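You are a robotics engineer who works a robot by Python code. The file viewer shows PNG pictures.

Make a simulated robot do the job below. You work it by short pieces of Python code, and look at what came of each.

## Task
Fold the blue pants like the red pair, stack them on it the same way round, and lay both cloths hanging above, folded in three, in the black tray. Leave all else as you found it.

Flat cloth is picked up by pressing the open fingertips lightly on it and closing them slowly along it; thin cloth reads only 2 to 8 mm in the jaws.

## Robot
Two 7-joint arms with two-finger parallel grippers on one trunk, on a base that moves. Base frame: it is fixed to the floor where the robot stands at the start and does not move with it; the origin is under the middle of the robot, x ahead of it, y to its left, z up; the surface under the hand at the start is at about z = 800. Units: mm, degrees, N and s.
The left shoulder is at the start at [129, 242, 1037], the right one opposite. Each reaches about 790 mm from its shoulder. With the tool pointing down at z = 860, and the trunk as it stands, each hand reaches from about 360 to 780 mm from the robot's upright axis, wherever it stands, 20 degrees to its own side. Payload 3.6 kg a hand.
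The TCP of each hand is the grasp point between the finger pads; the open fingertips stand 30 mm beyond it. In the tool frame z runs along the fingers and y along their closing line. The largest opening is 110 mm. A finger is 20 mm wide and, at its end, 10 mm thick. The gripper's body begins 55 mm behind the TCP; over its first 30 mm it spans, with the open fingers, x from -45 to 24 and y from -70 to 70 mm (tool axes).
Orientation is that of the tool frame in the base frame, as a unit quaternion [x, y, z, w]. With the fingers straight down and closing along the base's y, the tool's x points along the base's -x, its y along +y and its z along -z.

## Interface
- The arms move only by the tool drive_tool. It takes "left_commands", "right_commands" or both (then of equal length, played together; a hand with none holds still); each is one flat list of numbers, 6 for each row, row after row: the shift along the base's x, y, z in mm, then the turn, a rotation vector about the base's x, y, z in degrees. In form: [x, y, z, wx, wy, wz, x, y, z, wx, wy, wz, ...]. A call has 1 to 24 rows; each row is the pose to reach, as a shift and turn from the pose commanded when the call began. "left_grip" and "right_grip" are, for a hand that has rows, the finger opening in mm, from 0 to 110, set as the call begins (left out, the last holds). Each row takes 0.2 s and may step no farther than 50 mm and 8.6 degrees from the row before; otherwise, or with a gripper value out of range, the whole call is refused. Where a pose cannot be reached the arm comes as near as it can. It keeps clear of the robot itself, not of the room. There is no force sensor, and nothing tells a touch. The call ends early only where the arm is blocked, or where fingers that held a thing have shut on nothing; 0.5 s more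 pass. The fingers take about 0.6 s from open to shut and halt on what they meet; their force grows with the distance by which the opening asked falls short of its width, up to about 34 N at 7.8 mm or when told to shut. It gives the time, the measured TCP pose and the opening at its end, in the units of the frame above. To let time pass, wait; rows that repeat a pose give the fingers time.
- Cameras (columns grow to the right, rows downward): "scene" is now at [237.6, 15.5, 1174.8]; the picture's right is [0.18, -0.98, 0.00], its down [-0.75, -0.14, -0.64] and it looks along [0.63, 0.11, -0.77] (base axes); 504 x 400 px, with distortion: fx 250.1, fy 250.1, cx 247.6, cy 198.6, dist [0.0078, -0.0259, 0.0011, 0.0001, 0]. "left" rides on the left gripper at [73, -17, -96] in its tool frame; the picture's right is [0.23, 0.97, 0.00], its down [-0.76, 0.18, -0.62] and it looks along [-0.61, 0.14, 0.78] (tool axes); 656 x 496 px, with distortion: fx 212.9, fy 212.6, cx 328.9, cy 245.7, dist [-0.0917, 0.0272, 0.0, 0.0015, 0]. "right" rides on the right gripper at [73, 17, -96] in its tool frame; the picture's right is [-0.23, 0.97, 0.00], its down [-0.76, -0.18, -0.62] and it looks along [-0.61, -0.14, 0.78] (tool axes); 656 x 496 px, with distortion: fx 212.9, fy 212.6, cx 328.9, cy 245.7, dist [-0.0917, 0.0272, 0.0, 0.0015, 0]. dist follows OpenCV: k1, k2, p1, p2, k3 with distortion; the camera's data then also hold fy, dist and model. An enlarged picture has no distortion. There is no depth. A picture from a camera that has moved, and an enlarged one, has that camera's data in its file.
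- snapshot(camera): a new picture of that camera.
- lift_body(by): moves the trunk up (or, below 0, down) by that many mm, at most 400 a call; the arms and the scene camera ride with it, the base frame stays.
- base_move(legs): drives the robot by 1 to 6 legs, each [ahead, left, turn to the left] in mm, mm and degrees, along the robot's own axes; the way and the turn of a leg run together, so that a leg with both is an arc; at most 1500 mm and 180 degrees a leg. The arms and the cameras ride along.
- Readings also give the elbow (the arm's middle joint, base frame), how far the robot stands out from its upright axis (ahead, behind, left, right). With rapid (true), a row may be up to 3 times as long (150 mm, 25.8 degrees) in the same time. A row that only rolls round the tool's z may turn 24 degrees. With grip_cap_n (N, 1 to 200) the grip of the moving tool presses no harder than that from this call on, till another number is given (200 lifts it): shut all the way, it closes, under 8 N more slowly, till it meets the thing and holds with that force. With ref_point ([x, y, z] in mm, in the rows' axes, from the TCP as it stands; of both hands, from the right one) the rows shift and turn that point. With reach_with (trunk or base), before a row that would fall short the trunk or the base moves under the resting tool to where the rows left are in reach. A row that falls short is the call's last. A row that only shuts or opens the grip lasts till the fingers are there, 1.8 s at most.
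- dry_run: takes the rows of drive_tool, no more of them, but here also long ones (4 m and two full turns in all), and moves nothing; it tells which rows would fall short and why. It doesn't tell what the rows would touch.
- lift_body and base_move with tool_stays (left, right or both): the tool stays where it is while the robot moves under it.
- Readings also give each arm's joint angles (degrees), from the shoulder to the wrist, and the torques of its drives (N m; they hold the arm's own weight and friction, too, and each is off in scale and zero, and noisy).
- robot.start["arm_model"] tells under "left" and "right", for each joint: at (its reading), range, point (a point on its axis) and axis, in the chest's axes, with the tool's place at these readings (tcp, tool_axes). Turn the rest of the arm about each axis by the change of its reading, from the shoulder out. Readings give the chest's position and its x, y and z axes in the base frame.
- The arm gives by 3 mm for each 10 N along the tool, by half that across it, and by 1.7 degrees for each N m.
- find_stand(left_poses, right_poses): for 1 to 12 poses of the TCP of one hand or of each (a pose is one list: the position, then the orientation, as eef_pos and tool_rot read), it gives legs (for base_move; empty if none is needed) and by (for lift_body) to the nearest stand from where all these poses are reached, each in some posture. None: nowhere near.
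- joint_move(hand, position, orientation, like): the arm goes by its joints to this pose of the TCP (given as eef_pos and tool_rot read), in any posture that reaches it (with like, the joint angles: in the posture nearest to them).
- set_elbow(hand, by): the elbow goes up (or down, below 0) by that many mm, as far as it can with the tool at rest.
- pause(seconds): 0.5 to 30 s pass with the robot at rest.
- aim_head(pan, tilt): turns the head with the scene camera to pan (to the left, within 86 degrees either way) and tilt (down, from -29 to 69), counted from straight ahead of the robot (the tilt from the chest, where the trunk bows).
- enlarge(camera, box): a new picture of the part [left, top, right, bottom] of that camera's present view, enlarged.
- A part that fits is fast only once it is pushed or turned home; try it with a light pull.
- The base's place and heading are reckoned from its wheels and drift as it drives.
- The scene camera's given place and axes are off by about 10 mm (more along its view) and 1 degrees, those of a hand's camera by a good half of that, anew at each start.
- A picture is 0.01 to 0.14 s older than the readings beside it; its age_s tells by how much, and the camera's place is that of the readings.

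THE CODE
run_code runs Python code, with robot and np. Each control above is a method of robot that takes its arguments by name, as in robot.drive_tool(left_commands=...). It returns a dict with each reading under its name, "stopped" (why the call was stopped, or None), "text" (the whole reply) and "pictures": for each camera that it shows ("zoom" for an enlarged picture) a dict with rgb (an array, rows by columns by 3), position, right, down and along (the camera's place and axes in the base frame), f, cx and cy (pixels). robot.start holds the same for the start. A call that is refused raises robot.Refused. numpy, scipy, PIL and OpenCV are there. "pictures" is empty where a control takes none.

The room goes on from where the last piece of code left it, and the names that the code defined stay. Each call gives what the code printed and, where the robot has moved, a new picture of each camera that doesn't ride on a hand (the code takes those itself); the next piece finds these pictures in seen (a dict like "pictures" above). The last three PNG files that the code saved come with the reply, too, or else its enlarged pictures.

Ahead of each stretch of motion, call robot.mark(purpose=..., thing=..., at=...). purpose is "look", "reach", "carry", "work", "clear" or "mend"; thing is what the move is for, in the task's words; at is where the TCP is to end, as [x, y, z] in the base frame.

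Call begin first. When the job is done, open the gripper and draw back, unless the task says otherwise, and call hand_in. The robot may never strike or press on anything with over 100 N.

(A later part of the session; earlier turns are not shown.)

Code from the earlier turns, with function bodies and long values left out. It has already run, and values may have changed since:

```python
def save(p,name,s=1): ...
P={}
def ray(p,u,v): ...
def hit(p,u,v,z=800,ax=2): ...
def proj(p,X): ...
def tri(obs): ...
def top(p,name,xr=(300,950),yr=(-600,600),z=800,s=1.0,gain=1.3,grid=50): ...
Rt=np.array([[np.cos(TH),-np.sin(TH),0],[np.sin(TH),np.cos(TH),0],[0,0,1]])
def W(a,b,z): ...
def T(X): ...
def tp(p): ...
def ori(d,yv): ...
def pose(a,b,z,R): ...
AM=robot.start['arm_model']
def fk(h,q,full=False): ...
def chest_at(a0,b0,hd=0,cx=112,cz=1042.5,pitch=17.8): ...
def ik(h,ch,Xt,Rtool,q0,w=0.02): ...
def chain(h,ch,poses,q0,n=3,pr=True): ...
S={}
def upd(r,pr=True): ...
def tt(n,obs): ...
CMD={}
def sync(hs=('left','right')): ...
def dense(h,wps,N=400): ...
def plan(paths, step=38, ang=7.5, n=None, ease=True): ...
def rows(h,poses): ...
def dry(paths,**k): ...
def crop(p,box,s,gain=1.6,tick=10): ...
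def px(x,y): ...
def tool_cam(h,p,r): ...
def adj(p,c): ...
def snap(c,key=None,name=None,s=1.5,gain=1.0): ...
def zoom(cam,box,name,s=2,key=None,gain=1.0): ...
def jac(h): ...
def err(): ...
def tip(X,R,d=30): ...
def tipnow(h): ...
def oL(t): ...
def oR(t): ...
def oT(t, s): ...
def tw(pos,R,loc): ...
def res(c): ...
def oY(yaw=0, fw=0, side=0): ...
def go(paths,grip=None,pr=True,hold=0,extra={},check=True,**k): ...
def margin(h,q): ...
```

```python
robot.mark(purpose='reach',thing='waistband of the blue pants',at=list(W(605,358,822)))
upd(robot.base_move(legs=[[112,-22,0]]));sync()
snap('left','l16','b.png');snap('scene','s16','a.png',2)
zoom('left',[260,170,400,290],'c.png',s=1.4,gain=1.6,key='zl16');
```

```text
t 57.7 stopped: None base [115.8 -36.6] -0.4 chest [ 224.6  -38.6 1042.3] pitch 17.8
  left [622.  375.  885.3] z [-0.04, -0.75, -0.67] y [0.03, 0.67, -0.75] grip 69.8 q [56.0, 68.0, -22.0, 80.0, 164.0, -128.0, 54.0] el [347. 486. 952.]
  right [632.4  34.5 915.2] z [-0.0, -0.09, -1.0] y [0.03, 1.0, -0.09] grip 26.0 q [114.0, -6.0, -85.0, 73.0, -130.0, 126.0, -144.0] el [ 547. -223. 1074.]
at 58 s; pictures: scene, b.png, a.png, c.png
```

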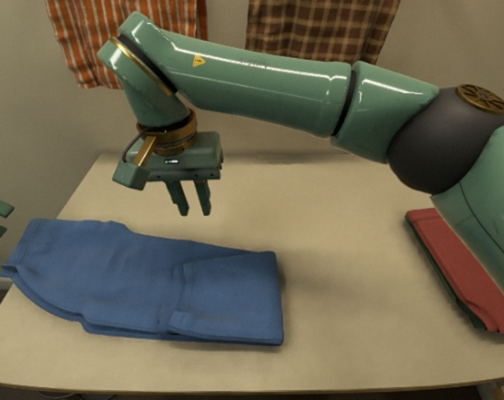

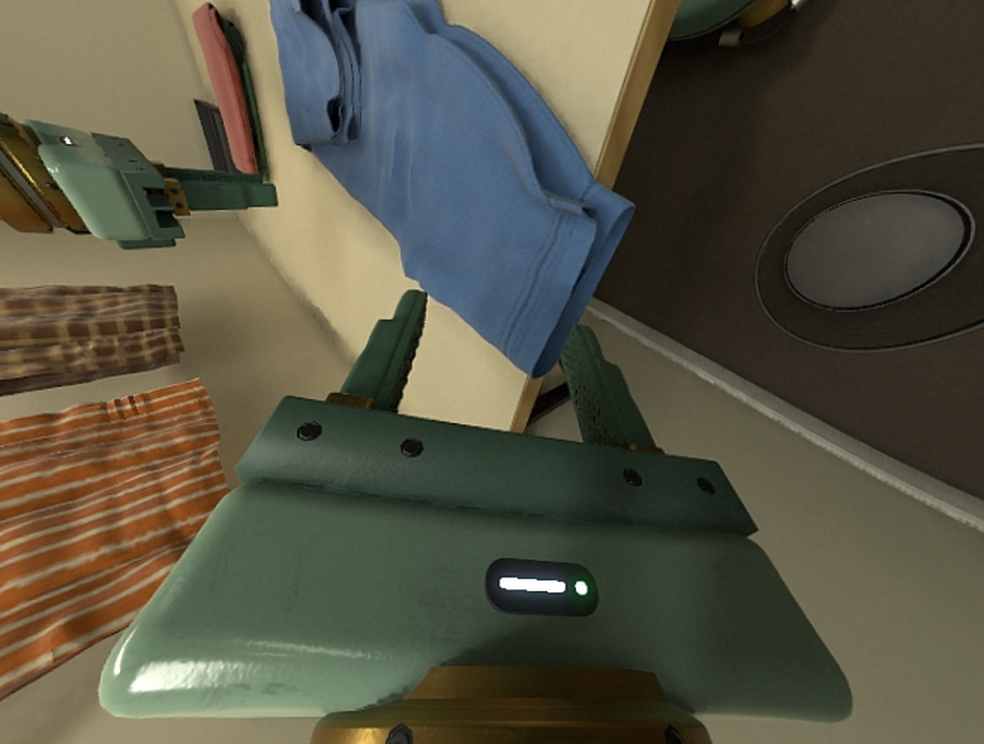

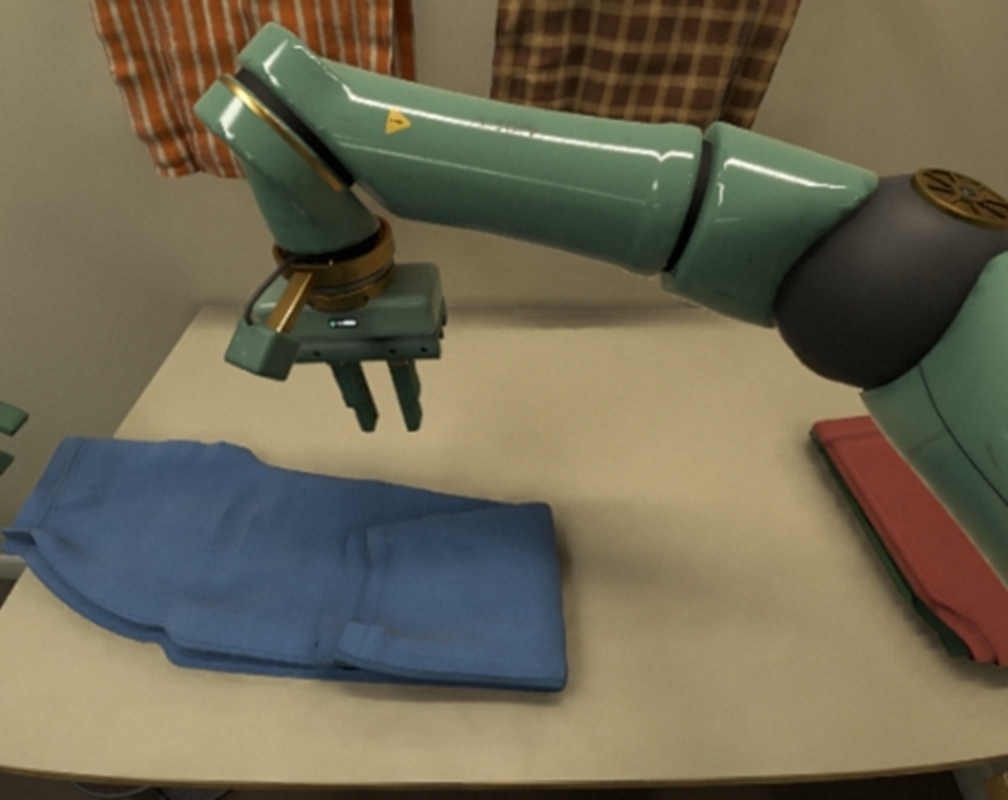

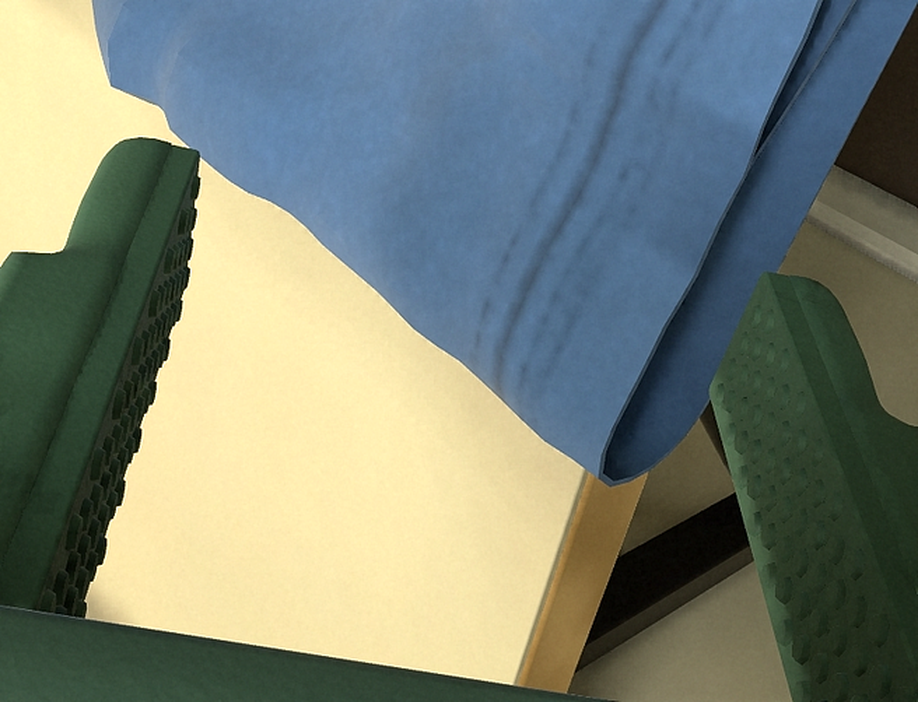

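```python
tt('waist near low',[(P['l16'],635/1.5,206/1.5),(P['l14'],538/1.5,358/1.5)])
tt('waist near top',[(P['l16'],589/1.5,209/1.5),(P['l14'],513/1.5,371/1.5)])
tt('waist centre top',[(P['zl16'],605/1.4,478/1.4),(P['s16'],64/2,438/2)])
print('table edge',T(hit(P['zl16'],584/1.4,470/1.4,800)),T(hit(P['zl16'],515/1.4,683/1.4,800)),T(hit(P['l16'],650/1.5,0,800)))
print('low edge',[T(hit(P['zl16'],u/1.4,v/1.4,801)) for u,v in [(916,10),(800,230),(700,420)]])
top(tp(P['s16']),'a.png',xr=(400,760),yr=(-500,400),z=815,s=1.3);
```

```text
waist near low [560.6 362.9 796.9] [0.6 0.6]
waist near top [566.6 356.4 819.9] [3.4 3.4]
waist centre top [665.1 357.6 826. ] [0.4 0.4]
table edge [688.8 337.  800. ] [750.9 337.8 800. ] [486.9 335.7 800. ]
low edge [array([587.1, 364.3, 801. ]), array([622.8, 360.8, 801. ]), array([662.5, 357. , 801. ])]
at 58 s; pictures: a.png
```

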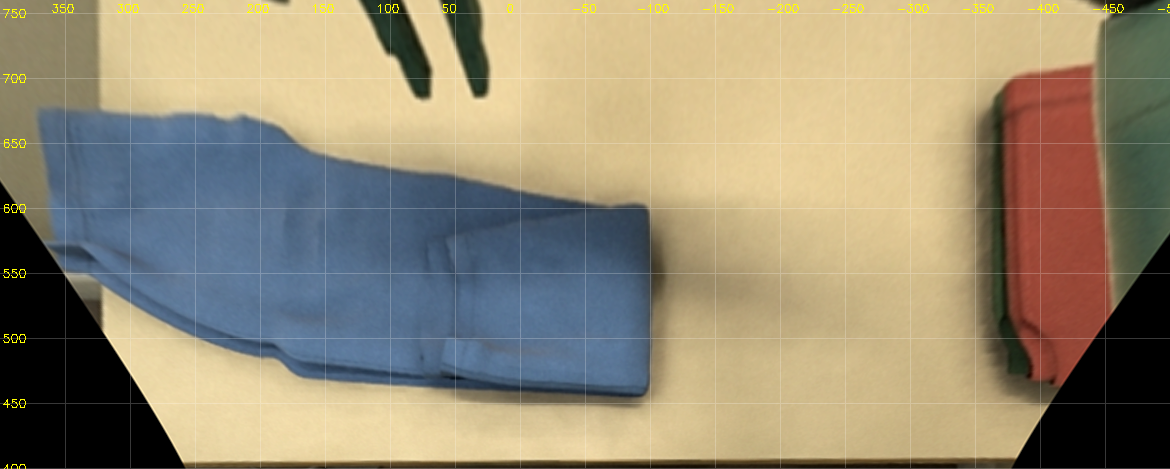

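```python
RLw=oY(-2,4,-48)
pa={'left':[tip([615,354,845],RLw),tip([610,350,823],RLw),tip([608,335,806],RLw)],
    'right':[tip([610,-100,895],oY(-62,0,-3)),tip([585,-220,900],oY(-122,0,-12)),tip([565,-300,895],oY(-180,0,-22))]}
go(pa,ang=8.2,grip={'right':70})
err()
zoom('left',[240,130,440,290],'c.png',s=1.4,gain=1.6);
```

```text
t 62.7 stopped: None base [115.8 -36.6] -0.4 chest [ 225.   -38.9 1042. ] pitch 17.8
  left [606.9 357.2 825.3] z [0.04, -0.74, -0.67] y [0.02, 0.67, -0.74] grip 69.8 q [34.0, 68.0, -10.0, 89.0, 151.0, -109.0, 41.0] el [310. 490. 929.]
  right [ 565.  -311.5  922.9] z [0.0, 0.38, -0.93] y [-0.0, -0.93, -0.38] grip 70.2 q [69.0, 63.0, -30.0, 122.0, -123.0, 128.0, 9.0] el [ 376. -553.  958.]
left meas-cmd [ 0.2 -0.1 -0.7] tq [8.71, 10.41, 6.35, 1.05, 0.81, 0.32, 0.06] Jz [0.36, 0.15, 0.32, 0.1, 0.14, 0.09, 0.0]
right meas-cmd [-0.  -0.3  0.1] tq [9.02, 4.06, 6.89, 0.28, 0.21, -0.18, -0.13] Jz [0.32, 0.02, 0.28, 0.0, 0.04, -0.01, 0.0]
at 63 s; pictures: scene, c.png
```

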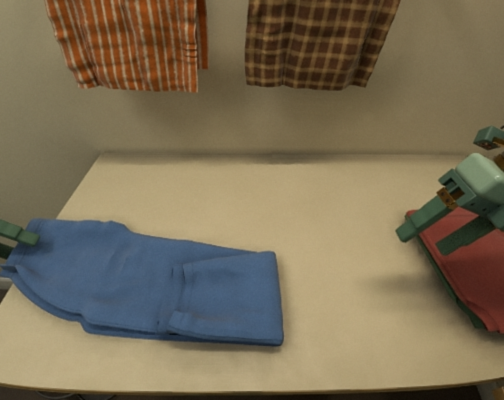

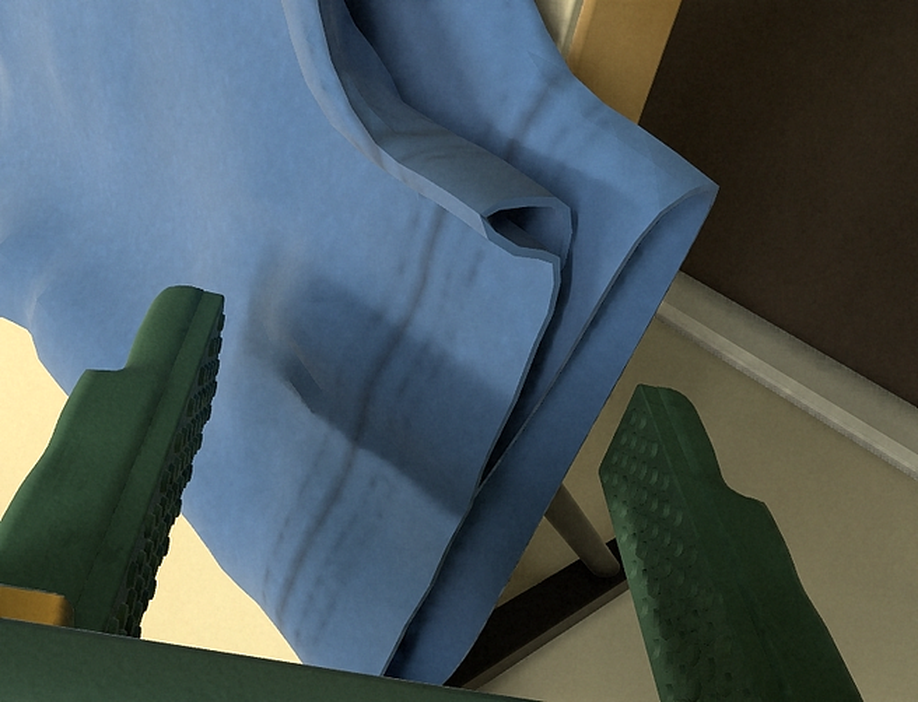

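```python
robot.mark(purpose='work',thing='blue pants: fold the waist over',at=list(W(592,-85,870)))
go({'left':[CMD['left']]},n=1,grip={'left':0},check=False,extra={'grip_cap_n':30})
err()
zoom('left',[240,130,440,290],'c.png',s=1.4,gain=1.6);
```

```text
t 64.7 stopped: None base [115.8 -36.6] -0.4 chest [ 224.7  -39.1 1042.1] pitch 17.8
  left [607.5 356.6 826.4] z [0.04, -0.75, -0.67] y [0.02, 0.67, -0.75] grip 5.2 q [35.0, 68.0, -11.0, 89.0, 152.0, -109.0, 41.0] el [311. 490. 929.]
  right [ 564.9 -311.7  923. ] z [0.0, 0.38, -0.93] y [-0.0, -0.93, -0.38] grip 70.2 q [69.0, 63.0, -30.0, 122.0, -123.0, 128.0, 8.0] el [ 376. -553.  958.]
left meas-cmd [ 0.8 -0.7  0.4] tq [8.07, 10.11, 5.55, 0.88, 0.38, 0.16, 0.06] Jz [0.36, 0.15, 0.32, 0.1, 0.14, 0.09, 0.0]
right meas-cmd [-0.1 -0.5  0.2] tq [9.53, 3.89, 6.6, -0.27, 0.15, -0.18, -0.11] Jz [0.32, 0.02, 0.28, 0.0, 0.04, -0.01, 0.0]
at 65 s; pictures: scene, c.png
```

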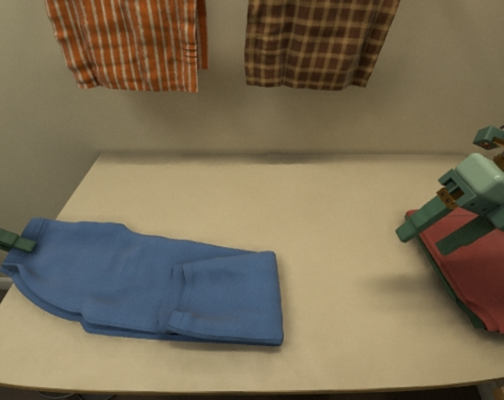

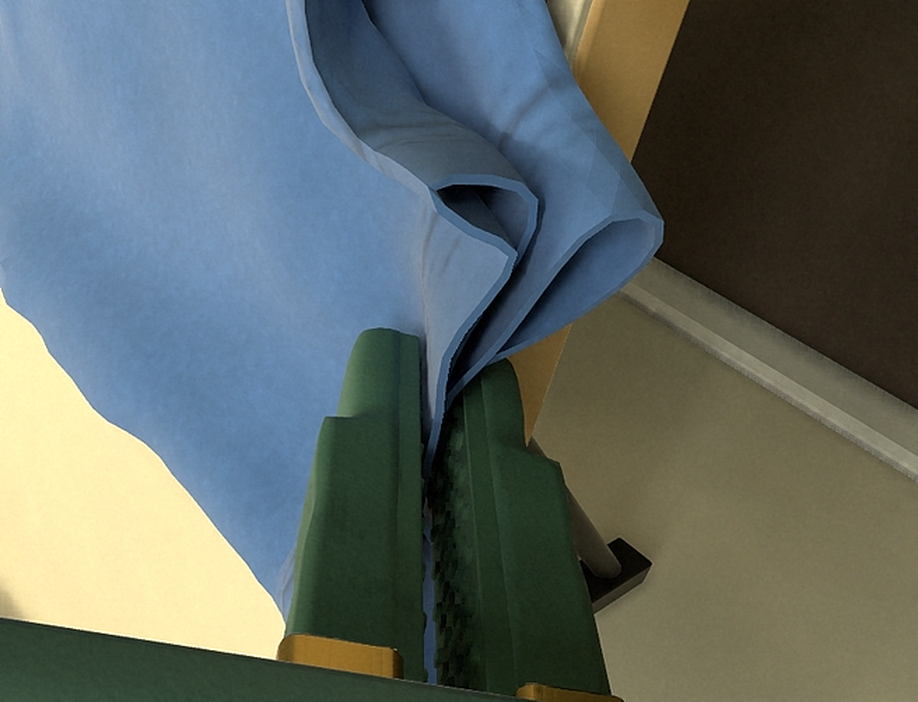

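```python
pa={'left':[tip([607,322,855],oY(-2,6,-42)),tip([604,255,930],oY(-2,8,-28)),tip([600,140,968],oY(-2,10,-8)),tip([596,25,935],oY(-2,10,15)),tip([593,-45,878],oY(-2,10,30))]}
go(pa,step=32)
snap('left','l17','b.png');snap('scene','s17','a.png',2);snap('right','r17','c.png');
```

```text
t 68.6 stopped: None base [115.7 -36.6] -0.4 chest [ 224.7  -39.2 1042. ] pitch 17.8
  left [587.5 -60.4 903.1] z [0.19, 0.48, -0.85] y [0.03, 0.87, 0.5] grip 5.0 q [127.0, -8.0, -104.0, 89.0, 148.0, -132.0, 136.0] el [ 535.  130. 1131.]
  right [ 565.  -311.6  922.9] z [0.0, 0.37, -0.93] y [-0.0, -0.93, -0.37] grip 70.2 q [69.0, 63.0, -30.0, 122.0, -123.0, 128.0, 8.0] el [ 376. -552.  959.]
at 69 s; pictures: scene, b.png, a.png, c.png
```

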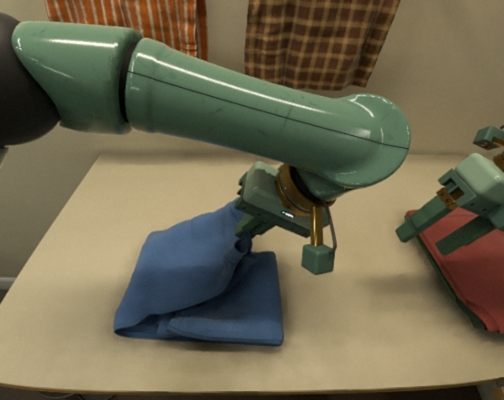

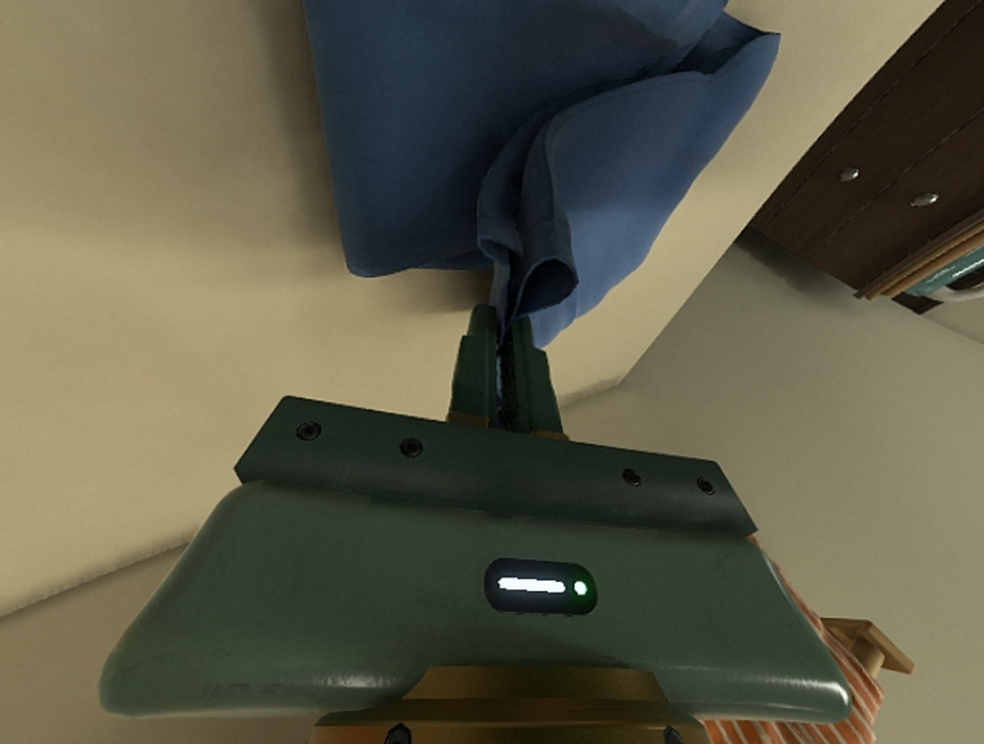

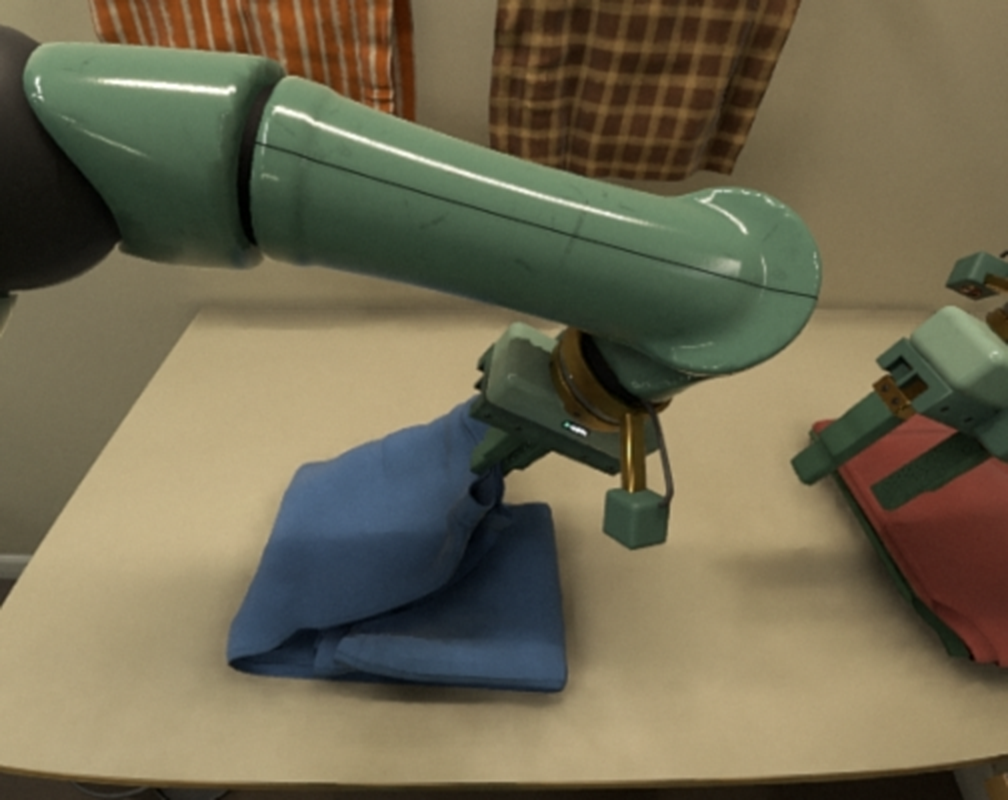

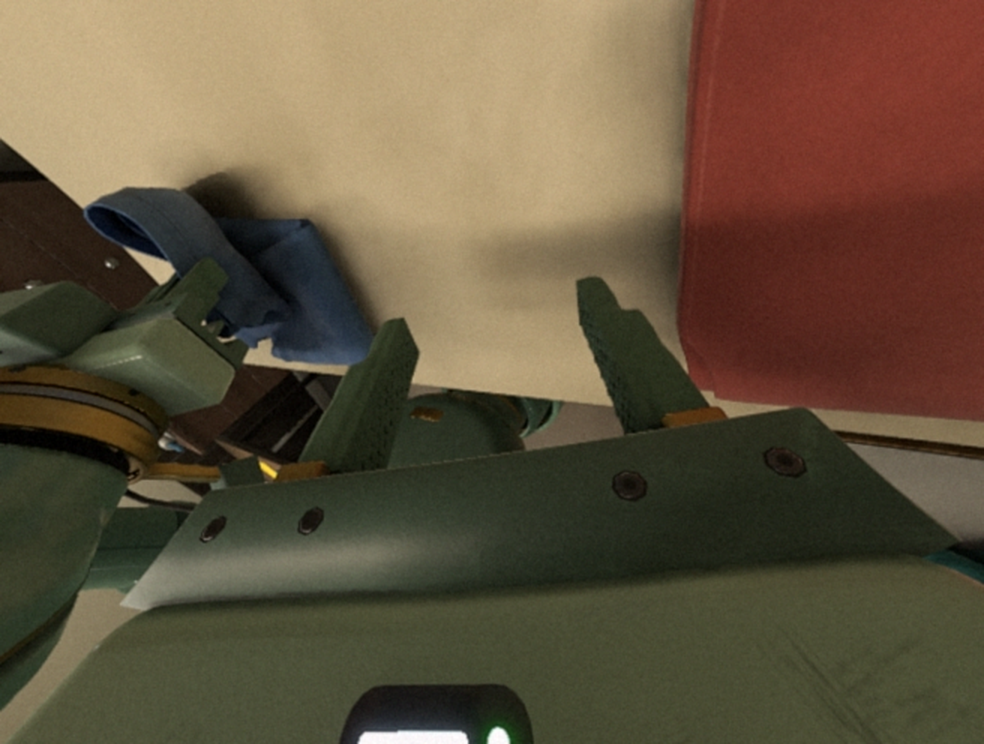

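```python
X=tt('fold far',[(P['s17'],551/2,506/2),(P['l17'],349/1.5,271/1.5)])
print(T(hit(P['l17'],305/1.5,0,813)),T(hit(P['l17'],341/1.5,230/1.5,813)))
tt('waist fold near',[(P['s17'],229/2,660/2),(P['l17'],779/1.5,36/1.5)])
go({'left':[tip([592,-64,852],oY(-2,10,35)),tip([592,-74,829],oY(-2,10,37))]},step=14)
snap('left','l18','b.png');snap('scene','s18','a.png',2);zoom('right',[30,90,290,290],'c.png',s=1.4,gain=1.6);
```

```text
fold far [ 602.2 -100.9  809. ] [0.5 0.5]
[ 500.  -101.5  813. ] [ 575.4 -102.   813. ]
waist fold near [471.  127.7 825.1] [0. 0.]
t 70.4 stopped: None base [115.8 -36.6] -0.4 chest [ 224.7  -39.2 1042. ] pitch 17.8
  left [586.4 -91.9 851.7] z [0.19, 0.59, -0.79] y [0.03, 0.8, 0.6] grip 5.0 q [122.0, -20.0, -111.0, 76.0, 148.0, -133.0, 135.0] el [ 522.   69. 1096.]
  right [ 565.  -311.7  922.9] z [0.0, 0.38, -0.93] y [-0.0, -0.93, -0.38] grip 70.2 q [69.0, 63.0, -30.0, 122.0, -123.0, 128.0, 8.0] el [ 376. -552.  959.]
at 70 s; pictures: scene, b.png, a.png, c.png
```

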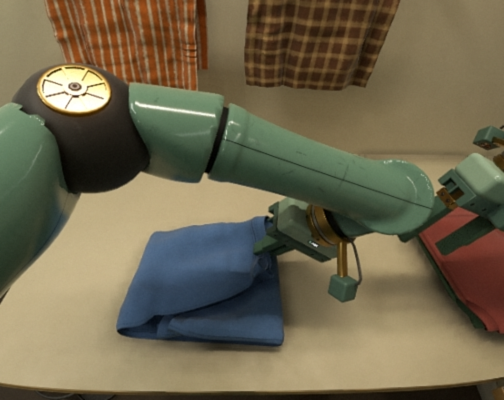

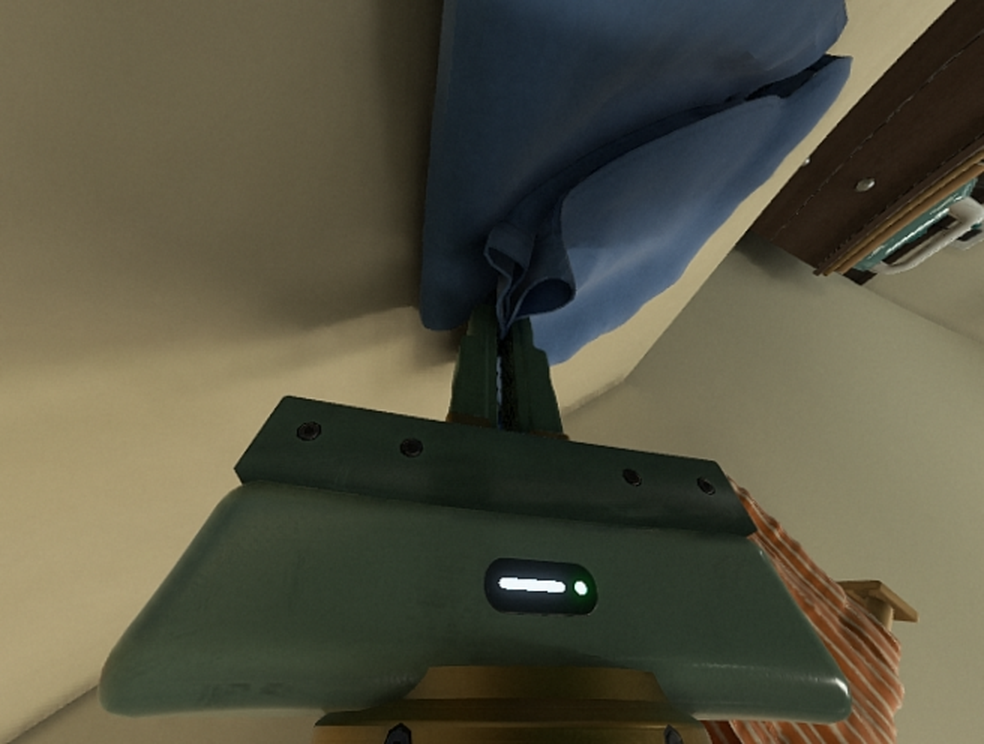

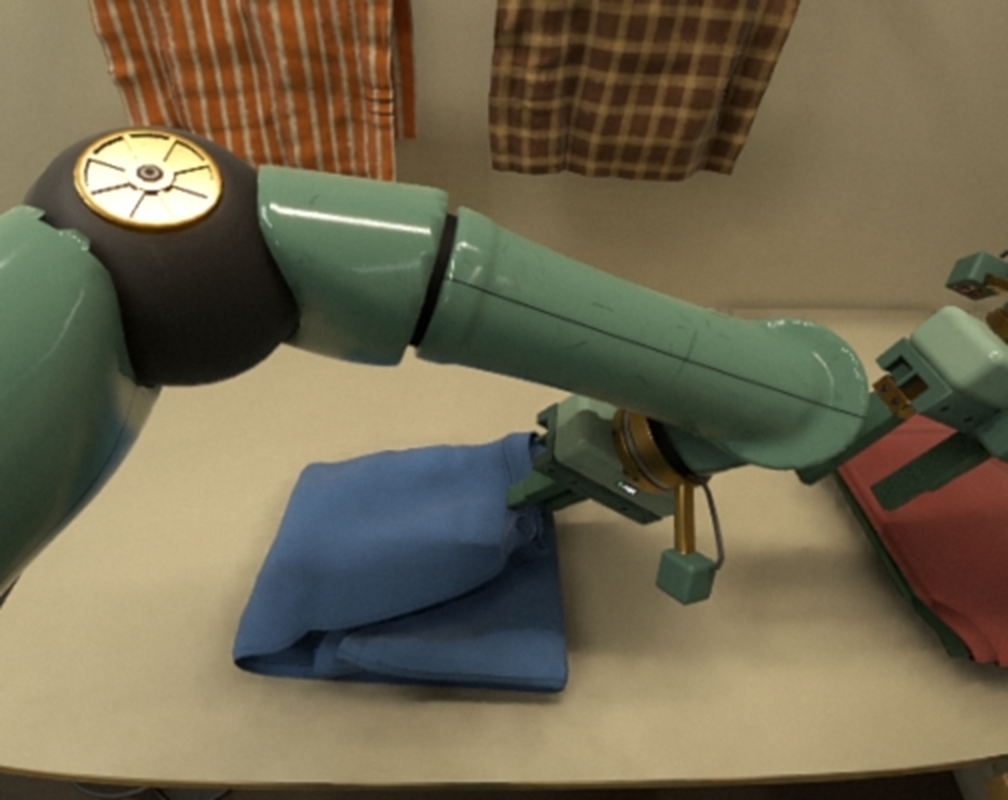

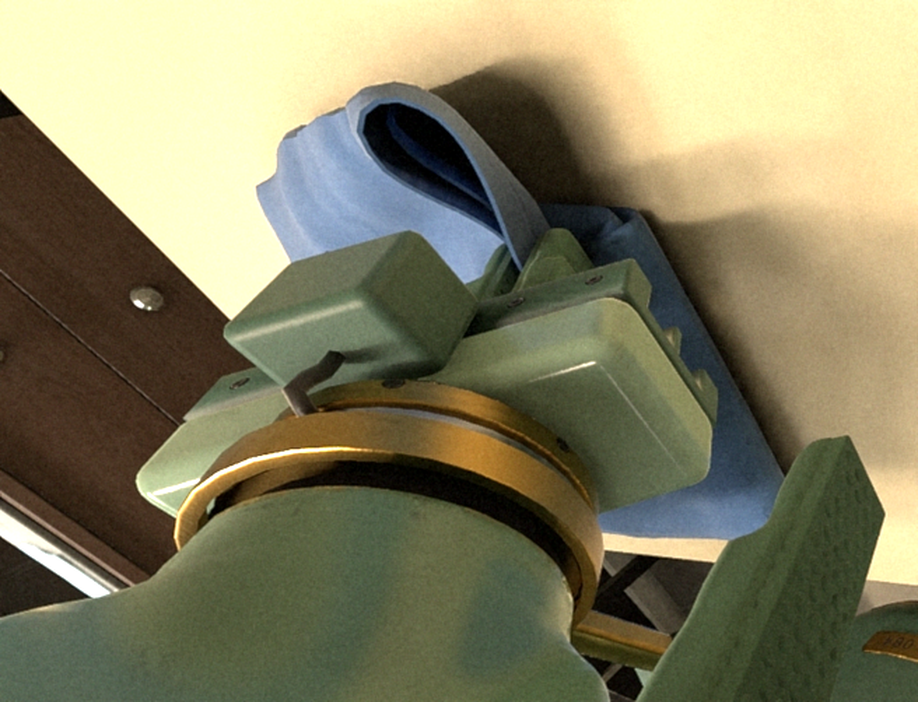

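```python
robot.mark(purpose='clear',thing='blue pants',at=list(W(530,230,950)))
go({'left':[tip([591,-80,835],oY(-2,10,36)),tip([588,-100,860],oY(-2,10,28))]},step=10,grip={'left':26})
go({'left':[tip([580,-85,905],oY(-2,10,18)),tip([555,60,930],oY(-2,10,5)),tip([530,230,920],oY(-2,10,0))]})
snap('scene','s19','a.png',2);zoom('right',[30,90,290,290],'c.png',s=1.4,gain=1.6,key='zr19');snap('left','l19')
top(tp(P['s19']),'b.png',xr=(400,760),yr=(-250,250),z=830,s=2,grid=25);
```

```text
t 72.0 stopped: None base [115.8 -36.6] -0.4 chest [ 225.   -39.3 1041.5] pitch 17.9
  left [ 582.6 -114.6  886.2] z [0.19, 0.46, -0.87] y [0.03, 0.88, 0.47] grip 26.0 q [124.0, -17.0, -103.0, 78.0, 146.0, -131.0, 135.0] el [ 525.   82. 1110.]
  right [ 565.  -311.9  922.8] z [0.0, 0.38, -0.93] y [-0.0, -0.93, -0.38] grip 70.2 q [69.0, 63.0, -30.0, 122.0, -123.0, 128.0, 8.0] el [ 377. -552.  958.]
t 74.8 stopped: None base [115.8 -36.6] -0.5 chest [ 224.3  -39.  1042.7] pitch 17.8
  left [525.2 230.  949.5] z [0.17, -0.01, -0.99] y [0.03, 1.0, 0.0] grip 26.0 q [118.0, 70.0, -77.0, 138.0, 142.0, -122.0, 110.0] el [ 375.  486. 1066.]
  right [ 564.9 -311.6  923. ] z [0.0, 0.38, -0.93] y [-0.0, -0.93, -0.38] grip 70.2 q [69.0, 63.0, -30.0, 122.0, -123.0, 128.0, 8.0] el [ 376. -552.  959.]
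at 75 s; pictures: scene, a.png, c.png, b.png
```

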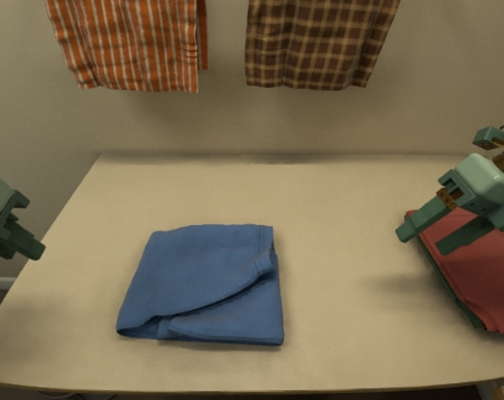

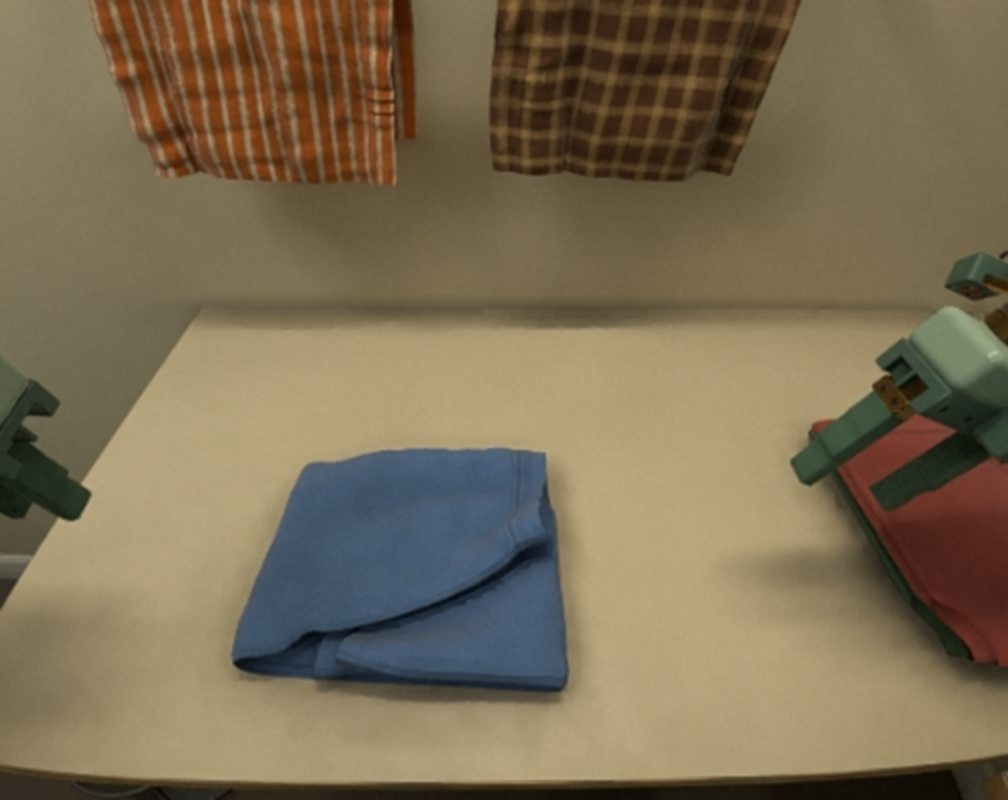

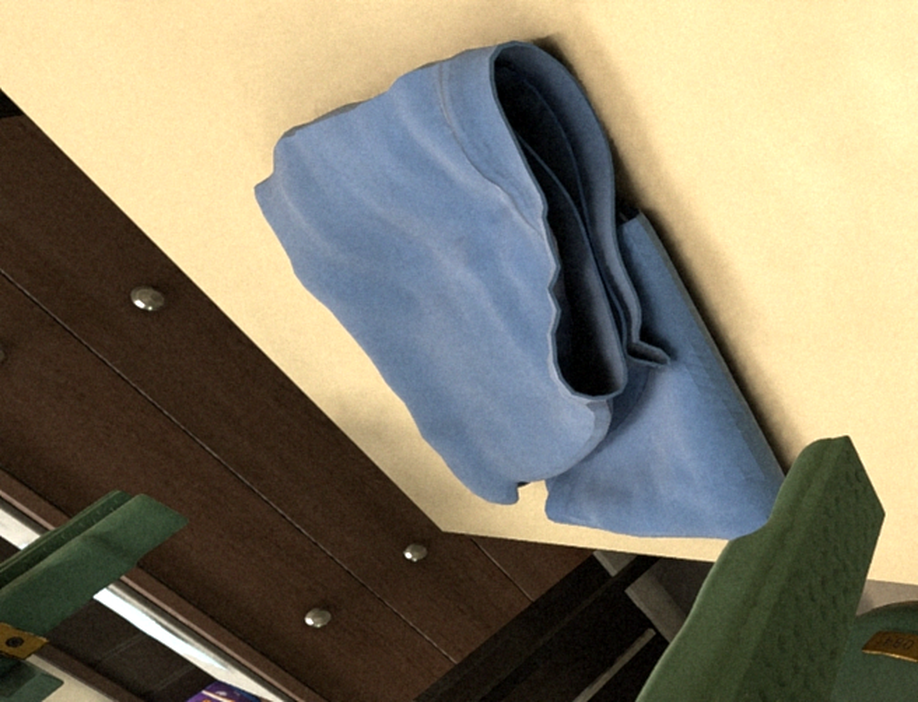

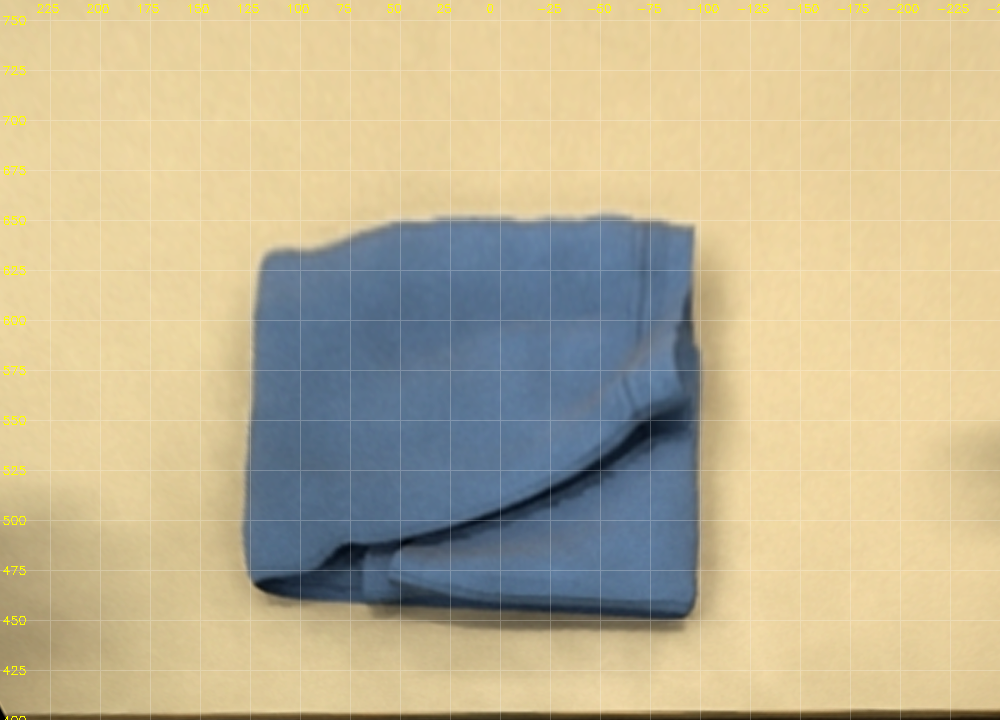

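```python
def edgepose(U,w,phi,yaw=180):
    # U: inner tip edge of the finger that presses the cloth; the other finger is outside and lower (right hand, turned over)
    R=oY(yaw,0,-phi);M=Rt.T@R.as_matrix();u=-M[:,1]
    return tip(np.array(U,float)-w/2*u,R)
U=np.array([576,-59,811.])
robot.mark(purpose='reach',thing='folded blue pants',at=list(W(*edgepose(U,52,15)[0])))
go({'right':[edgepose(U+[-3,-70,85],52,19),edgepose(U+[0,-3,58],52,15)]},grip={'right':52})
snap('right','r20','a.png');zoom('right',[200,80,460,330],'c.png',s=1.4,gain=1.6,key='zr20')
top(tp(P['r20']),'b.png',xr=(480,680),yr=(-180,20),z=806,s=3.5,grid=10);
```

```text
t 76.7 stopped: None base [115.8 -36.6] -0.5 chest [ 224.5  -39.  1042.4] pitch 17.8
  left [525.3 229.6 949.3] z [0.17, -0.0, -0.99] y [0.03, 1.0, 0.0] grip 26.0 q [118.0, 70.0, -77.0, 138.0, 143.0, -122.0, 110.0] el [ 376.  485. 1066.]
  right [575.9 -95.6 890.9] z [-0.0, 0.26, -0.97] y [-0.0, -0.97, -0.26] grip 52.5 q [86.0, 26.0, -58.0, 117.0, -144.0, 130.0, 37.0] el [ 517. -396.  942.]
at 77 s; pictures: scene, a.png, c.png, b.png
```

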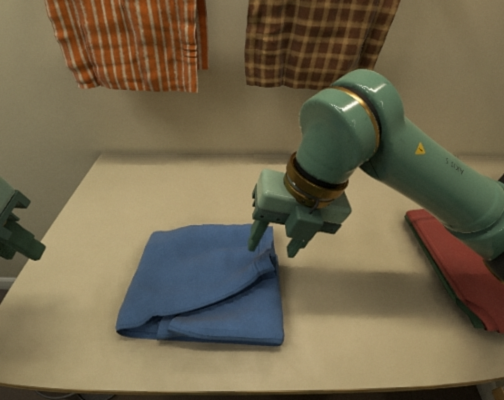

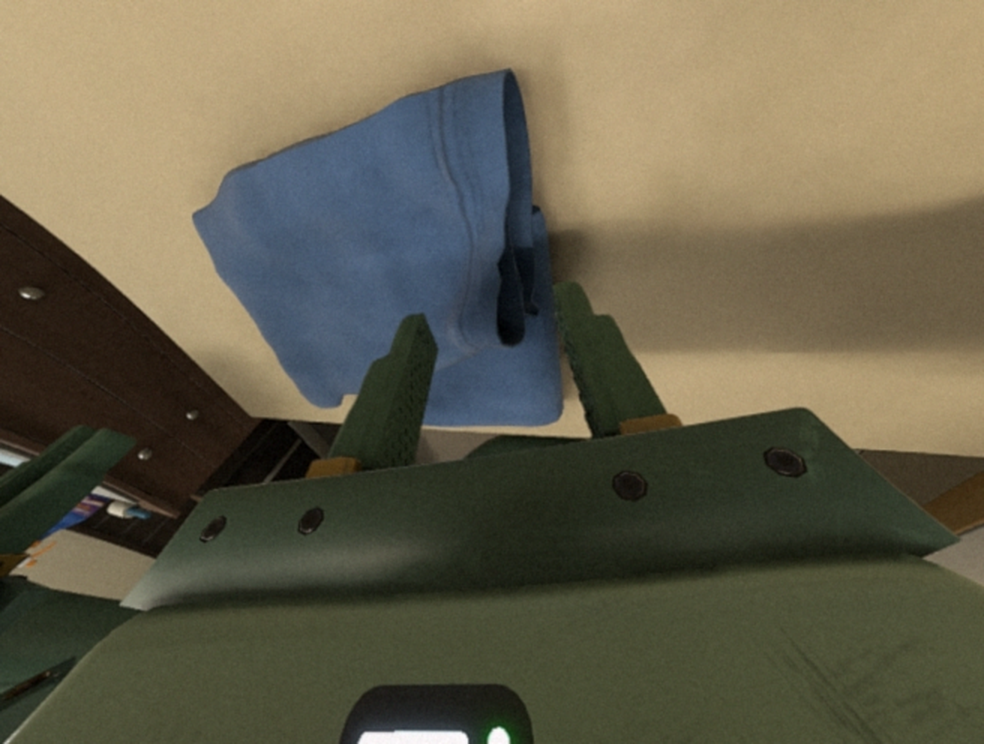

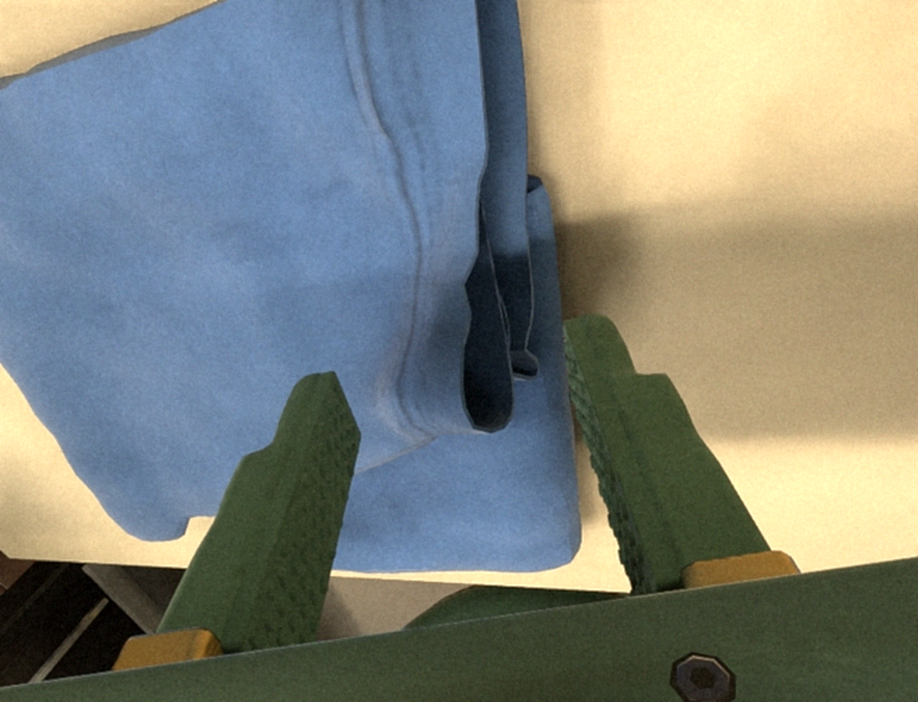

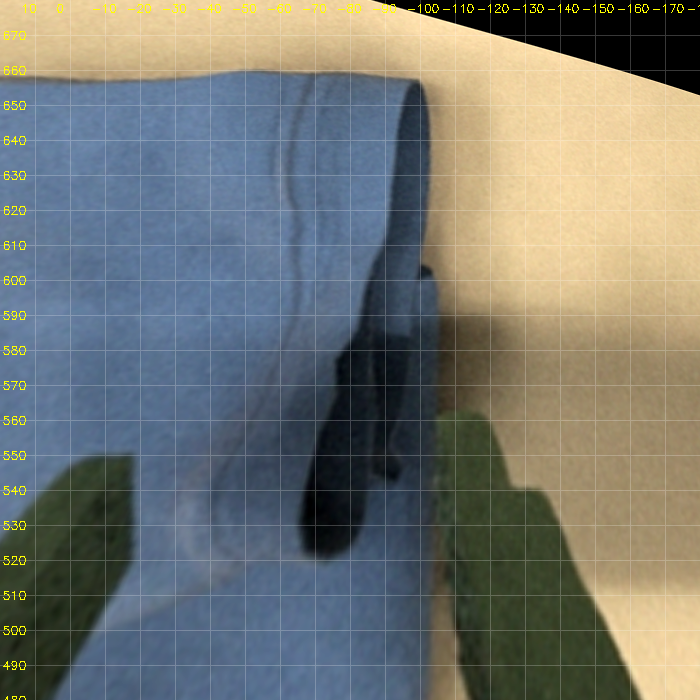

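```python
U=np.array([577,-60,810.])
go({'right':[edgepose(U+[0,-1,25],52,15),edgepose(U,52,15)]},step=14)
err()
zoom('right',[200,80,460,330],'c.png',s=1.4,gain=1.6);zoom('scene',[200,200,330,320],'a.png',gain=1.6);
```

```text
t 78.3 stopped: None base [115.8 -36.6] -0.4 chest [ 224.6  -38.8 1041.8] pitch 17.8
  left [524.9 229.7 949.3] z [0.17, -0.0, -0.99] y [0.03, 1.0, 0.0] grip 26.0 q [118.0, 70.0, -77.0, 138.0, 143.0, -122.0, 110.0] el [ 376.  485. 1066.]
  right [577.3 -93.3 834.3] z [0.0, 0.26, -0.96] y [0.0, -0.96, -0.26] grip 52.2 q [80.0, 28.0, -63.0, 117.0, -145.0, 121.0, 40.0] el [ 503. -404.  915.]
left meas-cmd [ 0.1 -0.4 -0.2] tq [7.85, -2.2, 5.04, -2.55, -0.15, -0.04, -0.02] Jz [0.28, -0.01, 0.25, -0.09, -0.03, -0.01, -0.0]
right meas-cmd [ 0.3 -0.4  2.1] tq [9.62, -0.39, 4.62, 1.2, 0.11, 0.02, 0.01] Jz [0.33, -0.09, 0.3, 0.1, 0.01, -0.03, 0.0]
at 80 s; pictures: scene, c.png, a.png
```

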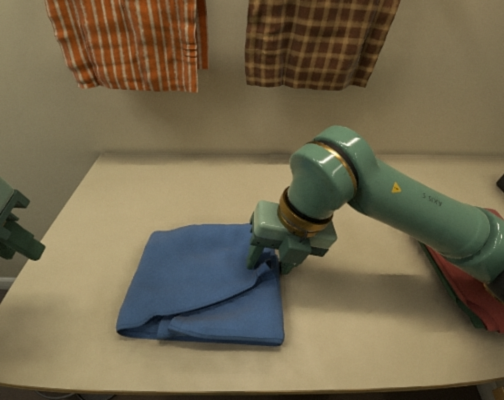

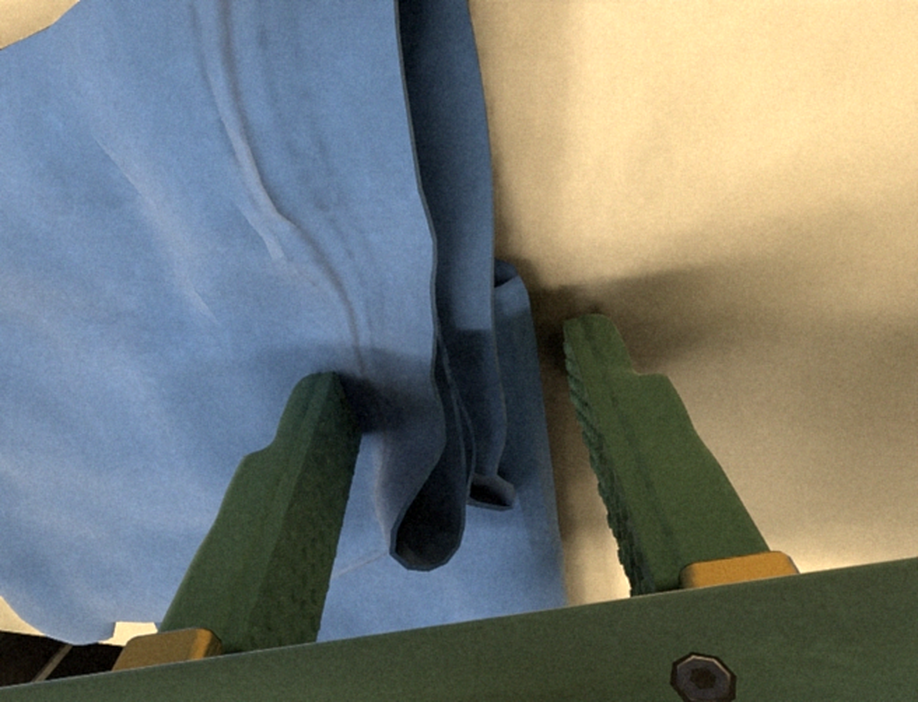

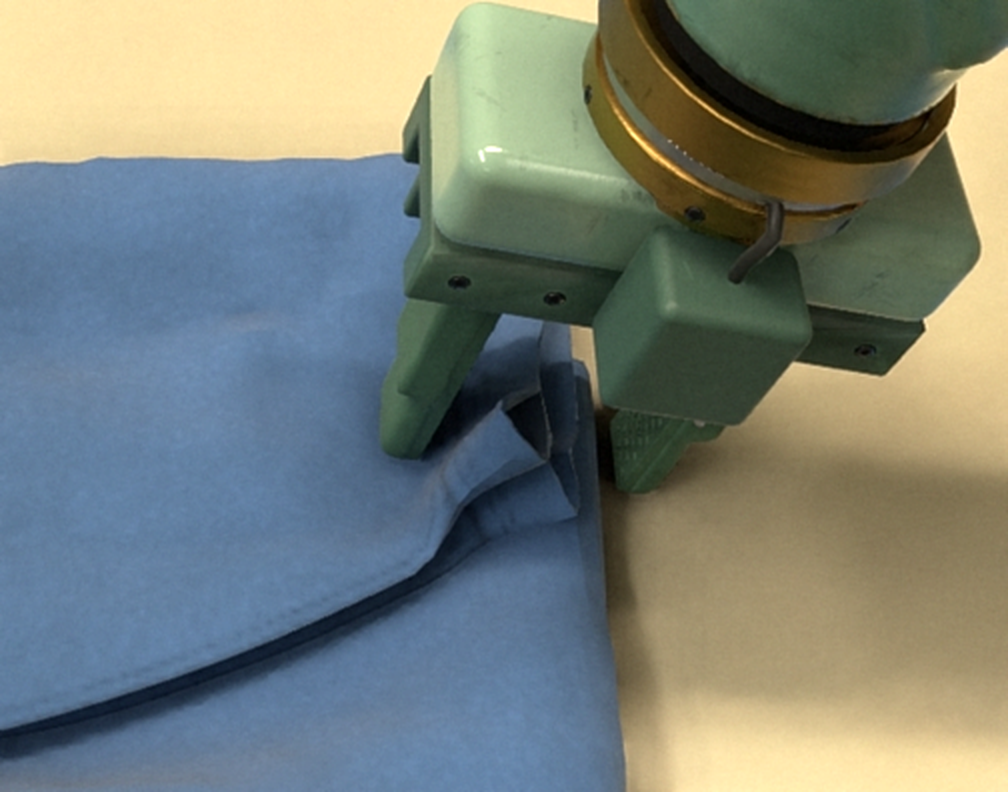

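```python
go({'right':[edgepose(U+[0,0,.5],40,19)]},n=1,grip={'right':40},check=False,pr=False)
go({'right':[edgepose(U+[0,0,1],28,26)]},n=1,grip={'right':28},check=False)
err()
zoom('right',[200,80,460,330],'c.png',s=1.4,gain=1.6);zoom('scene',[200,200,330,320],'a.png',gain=1.6);
```

```text
t 83.3 stopped: None base [115.8 -36.6] -0.4 chest [ 224.6  -39.  1041.7] pitch 17.8
  left [525.  229.6 949.2] z [0.17, -0.0, -0.99] y [0.03, 1.0, 0.0] grip 26.0 q [118.0, 70.0, -77.0, 138.0, 143.0, -122.0, 110.0] el [ 376.  485. 1066.]
  right [577.2 -86.6 833.6] z [-0.0, 0.43, -0.9] y [-0.01, -0.9, -0.43] grip 27.0 q [72.0, 29.0, -55.0, 119.0, -142.0, 112.0, 40.0] el [ 481. -414.  884.]
left meas-cmd [ 0.2 -0.6 -0.3] tq [8.04, -2.29, 5.13, -2.43, -0.05, -0.1, 0.0] Jz [0.28, -0.01, 0.25, -0.09, -0.03, -0.01, -0.0]
right meas-cmd [ 0.2 -0.8  1.8] tq [8.87, -1.78, 5.19, 0.99, -0.15, -0.62, -0.02] Jz [0.33, -0.11, 0.3, 0.13, 0.02, -0.05, 0.0]
at 83 s; pictures: scene, c.png, a.png
```

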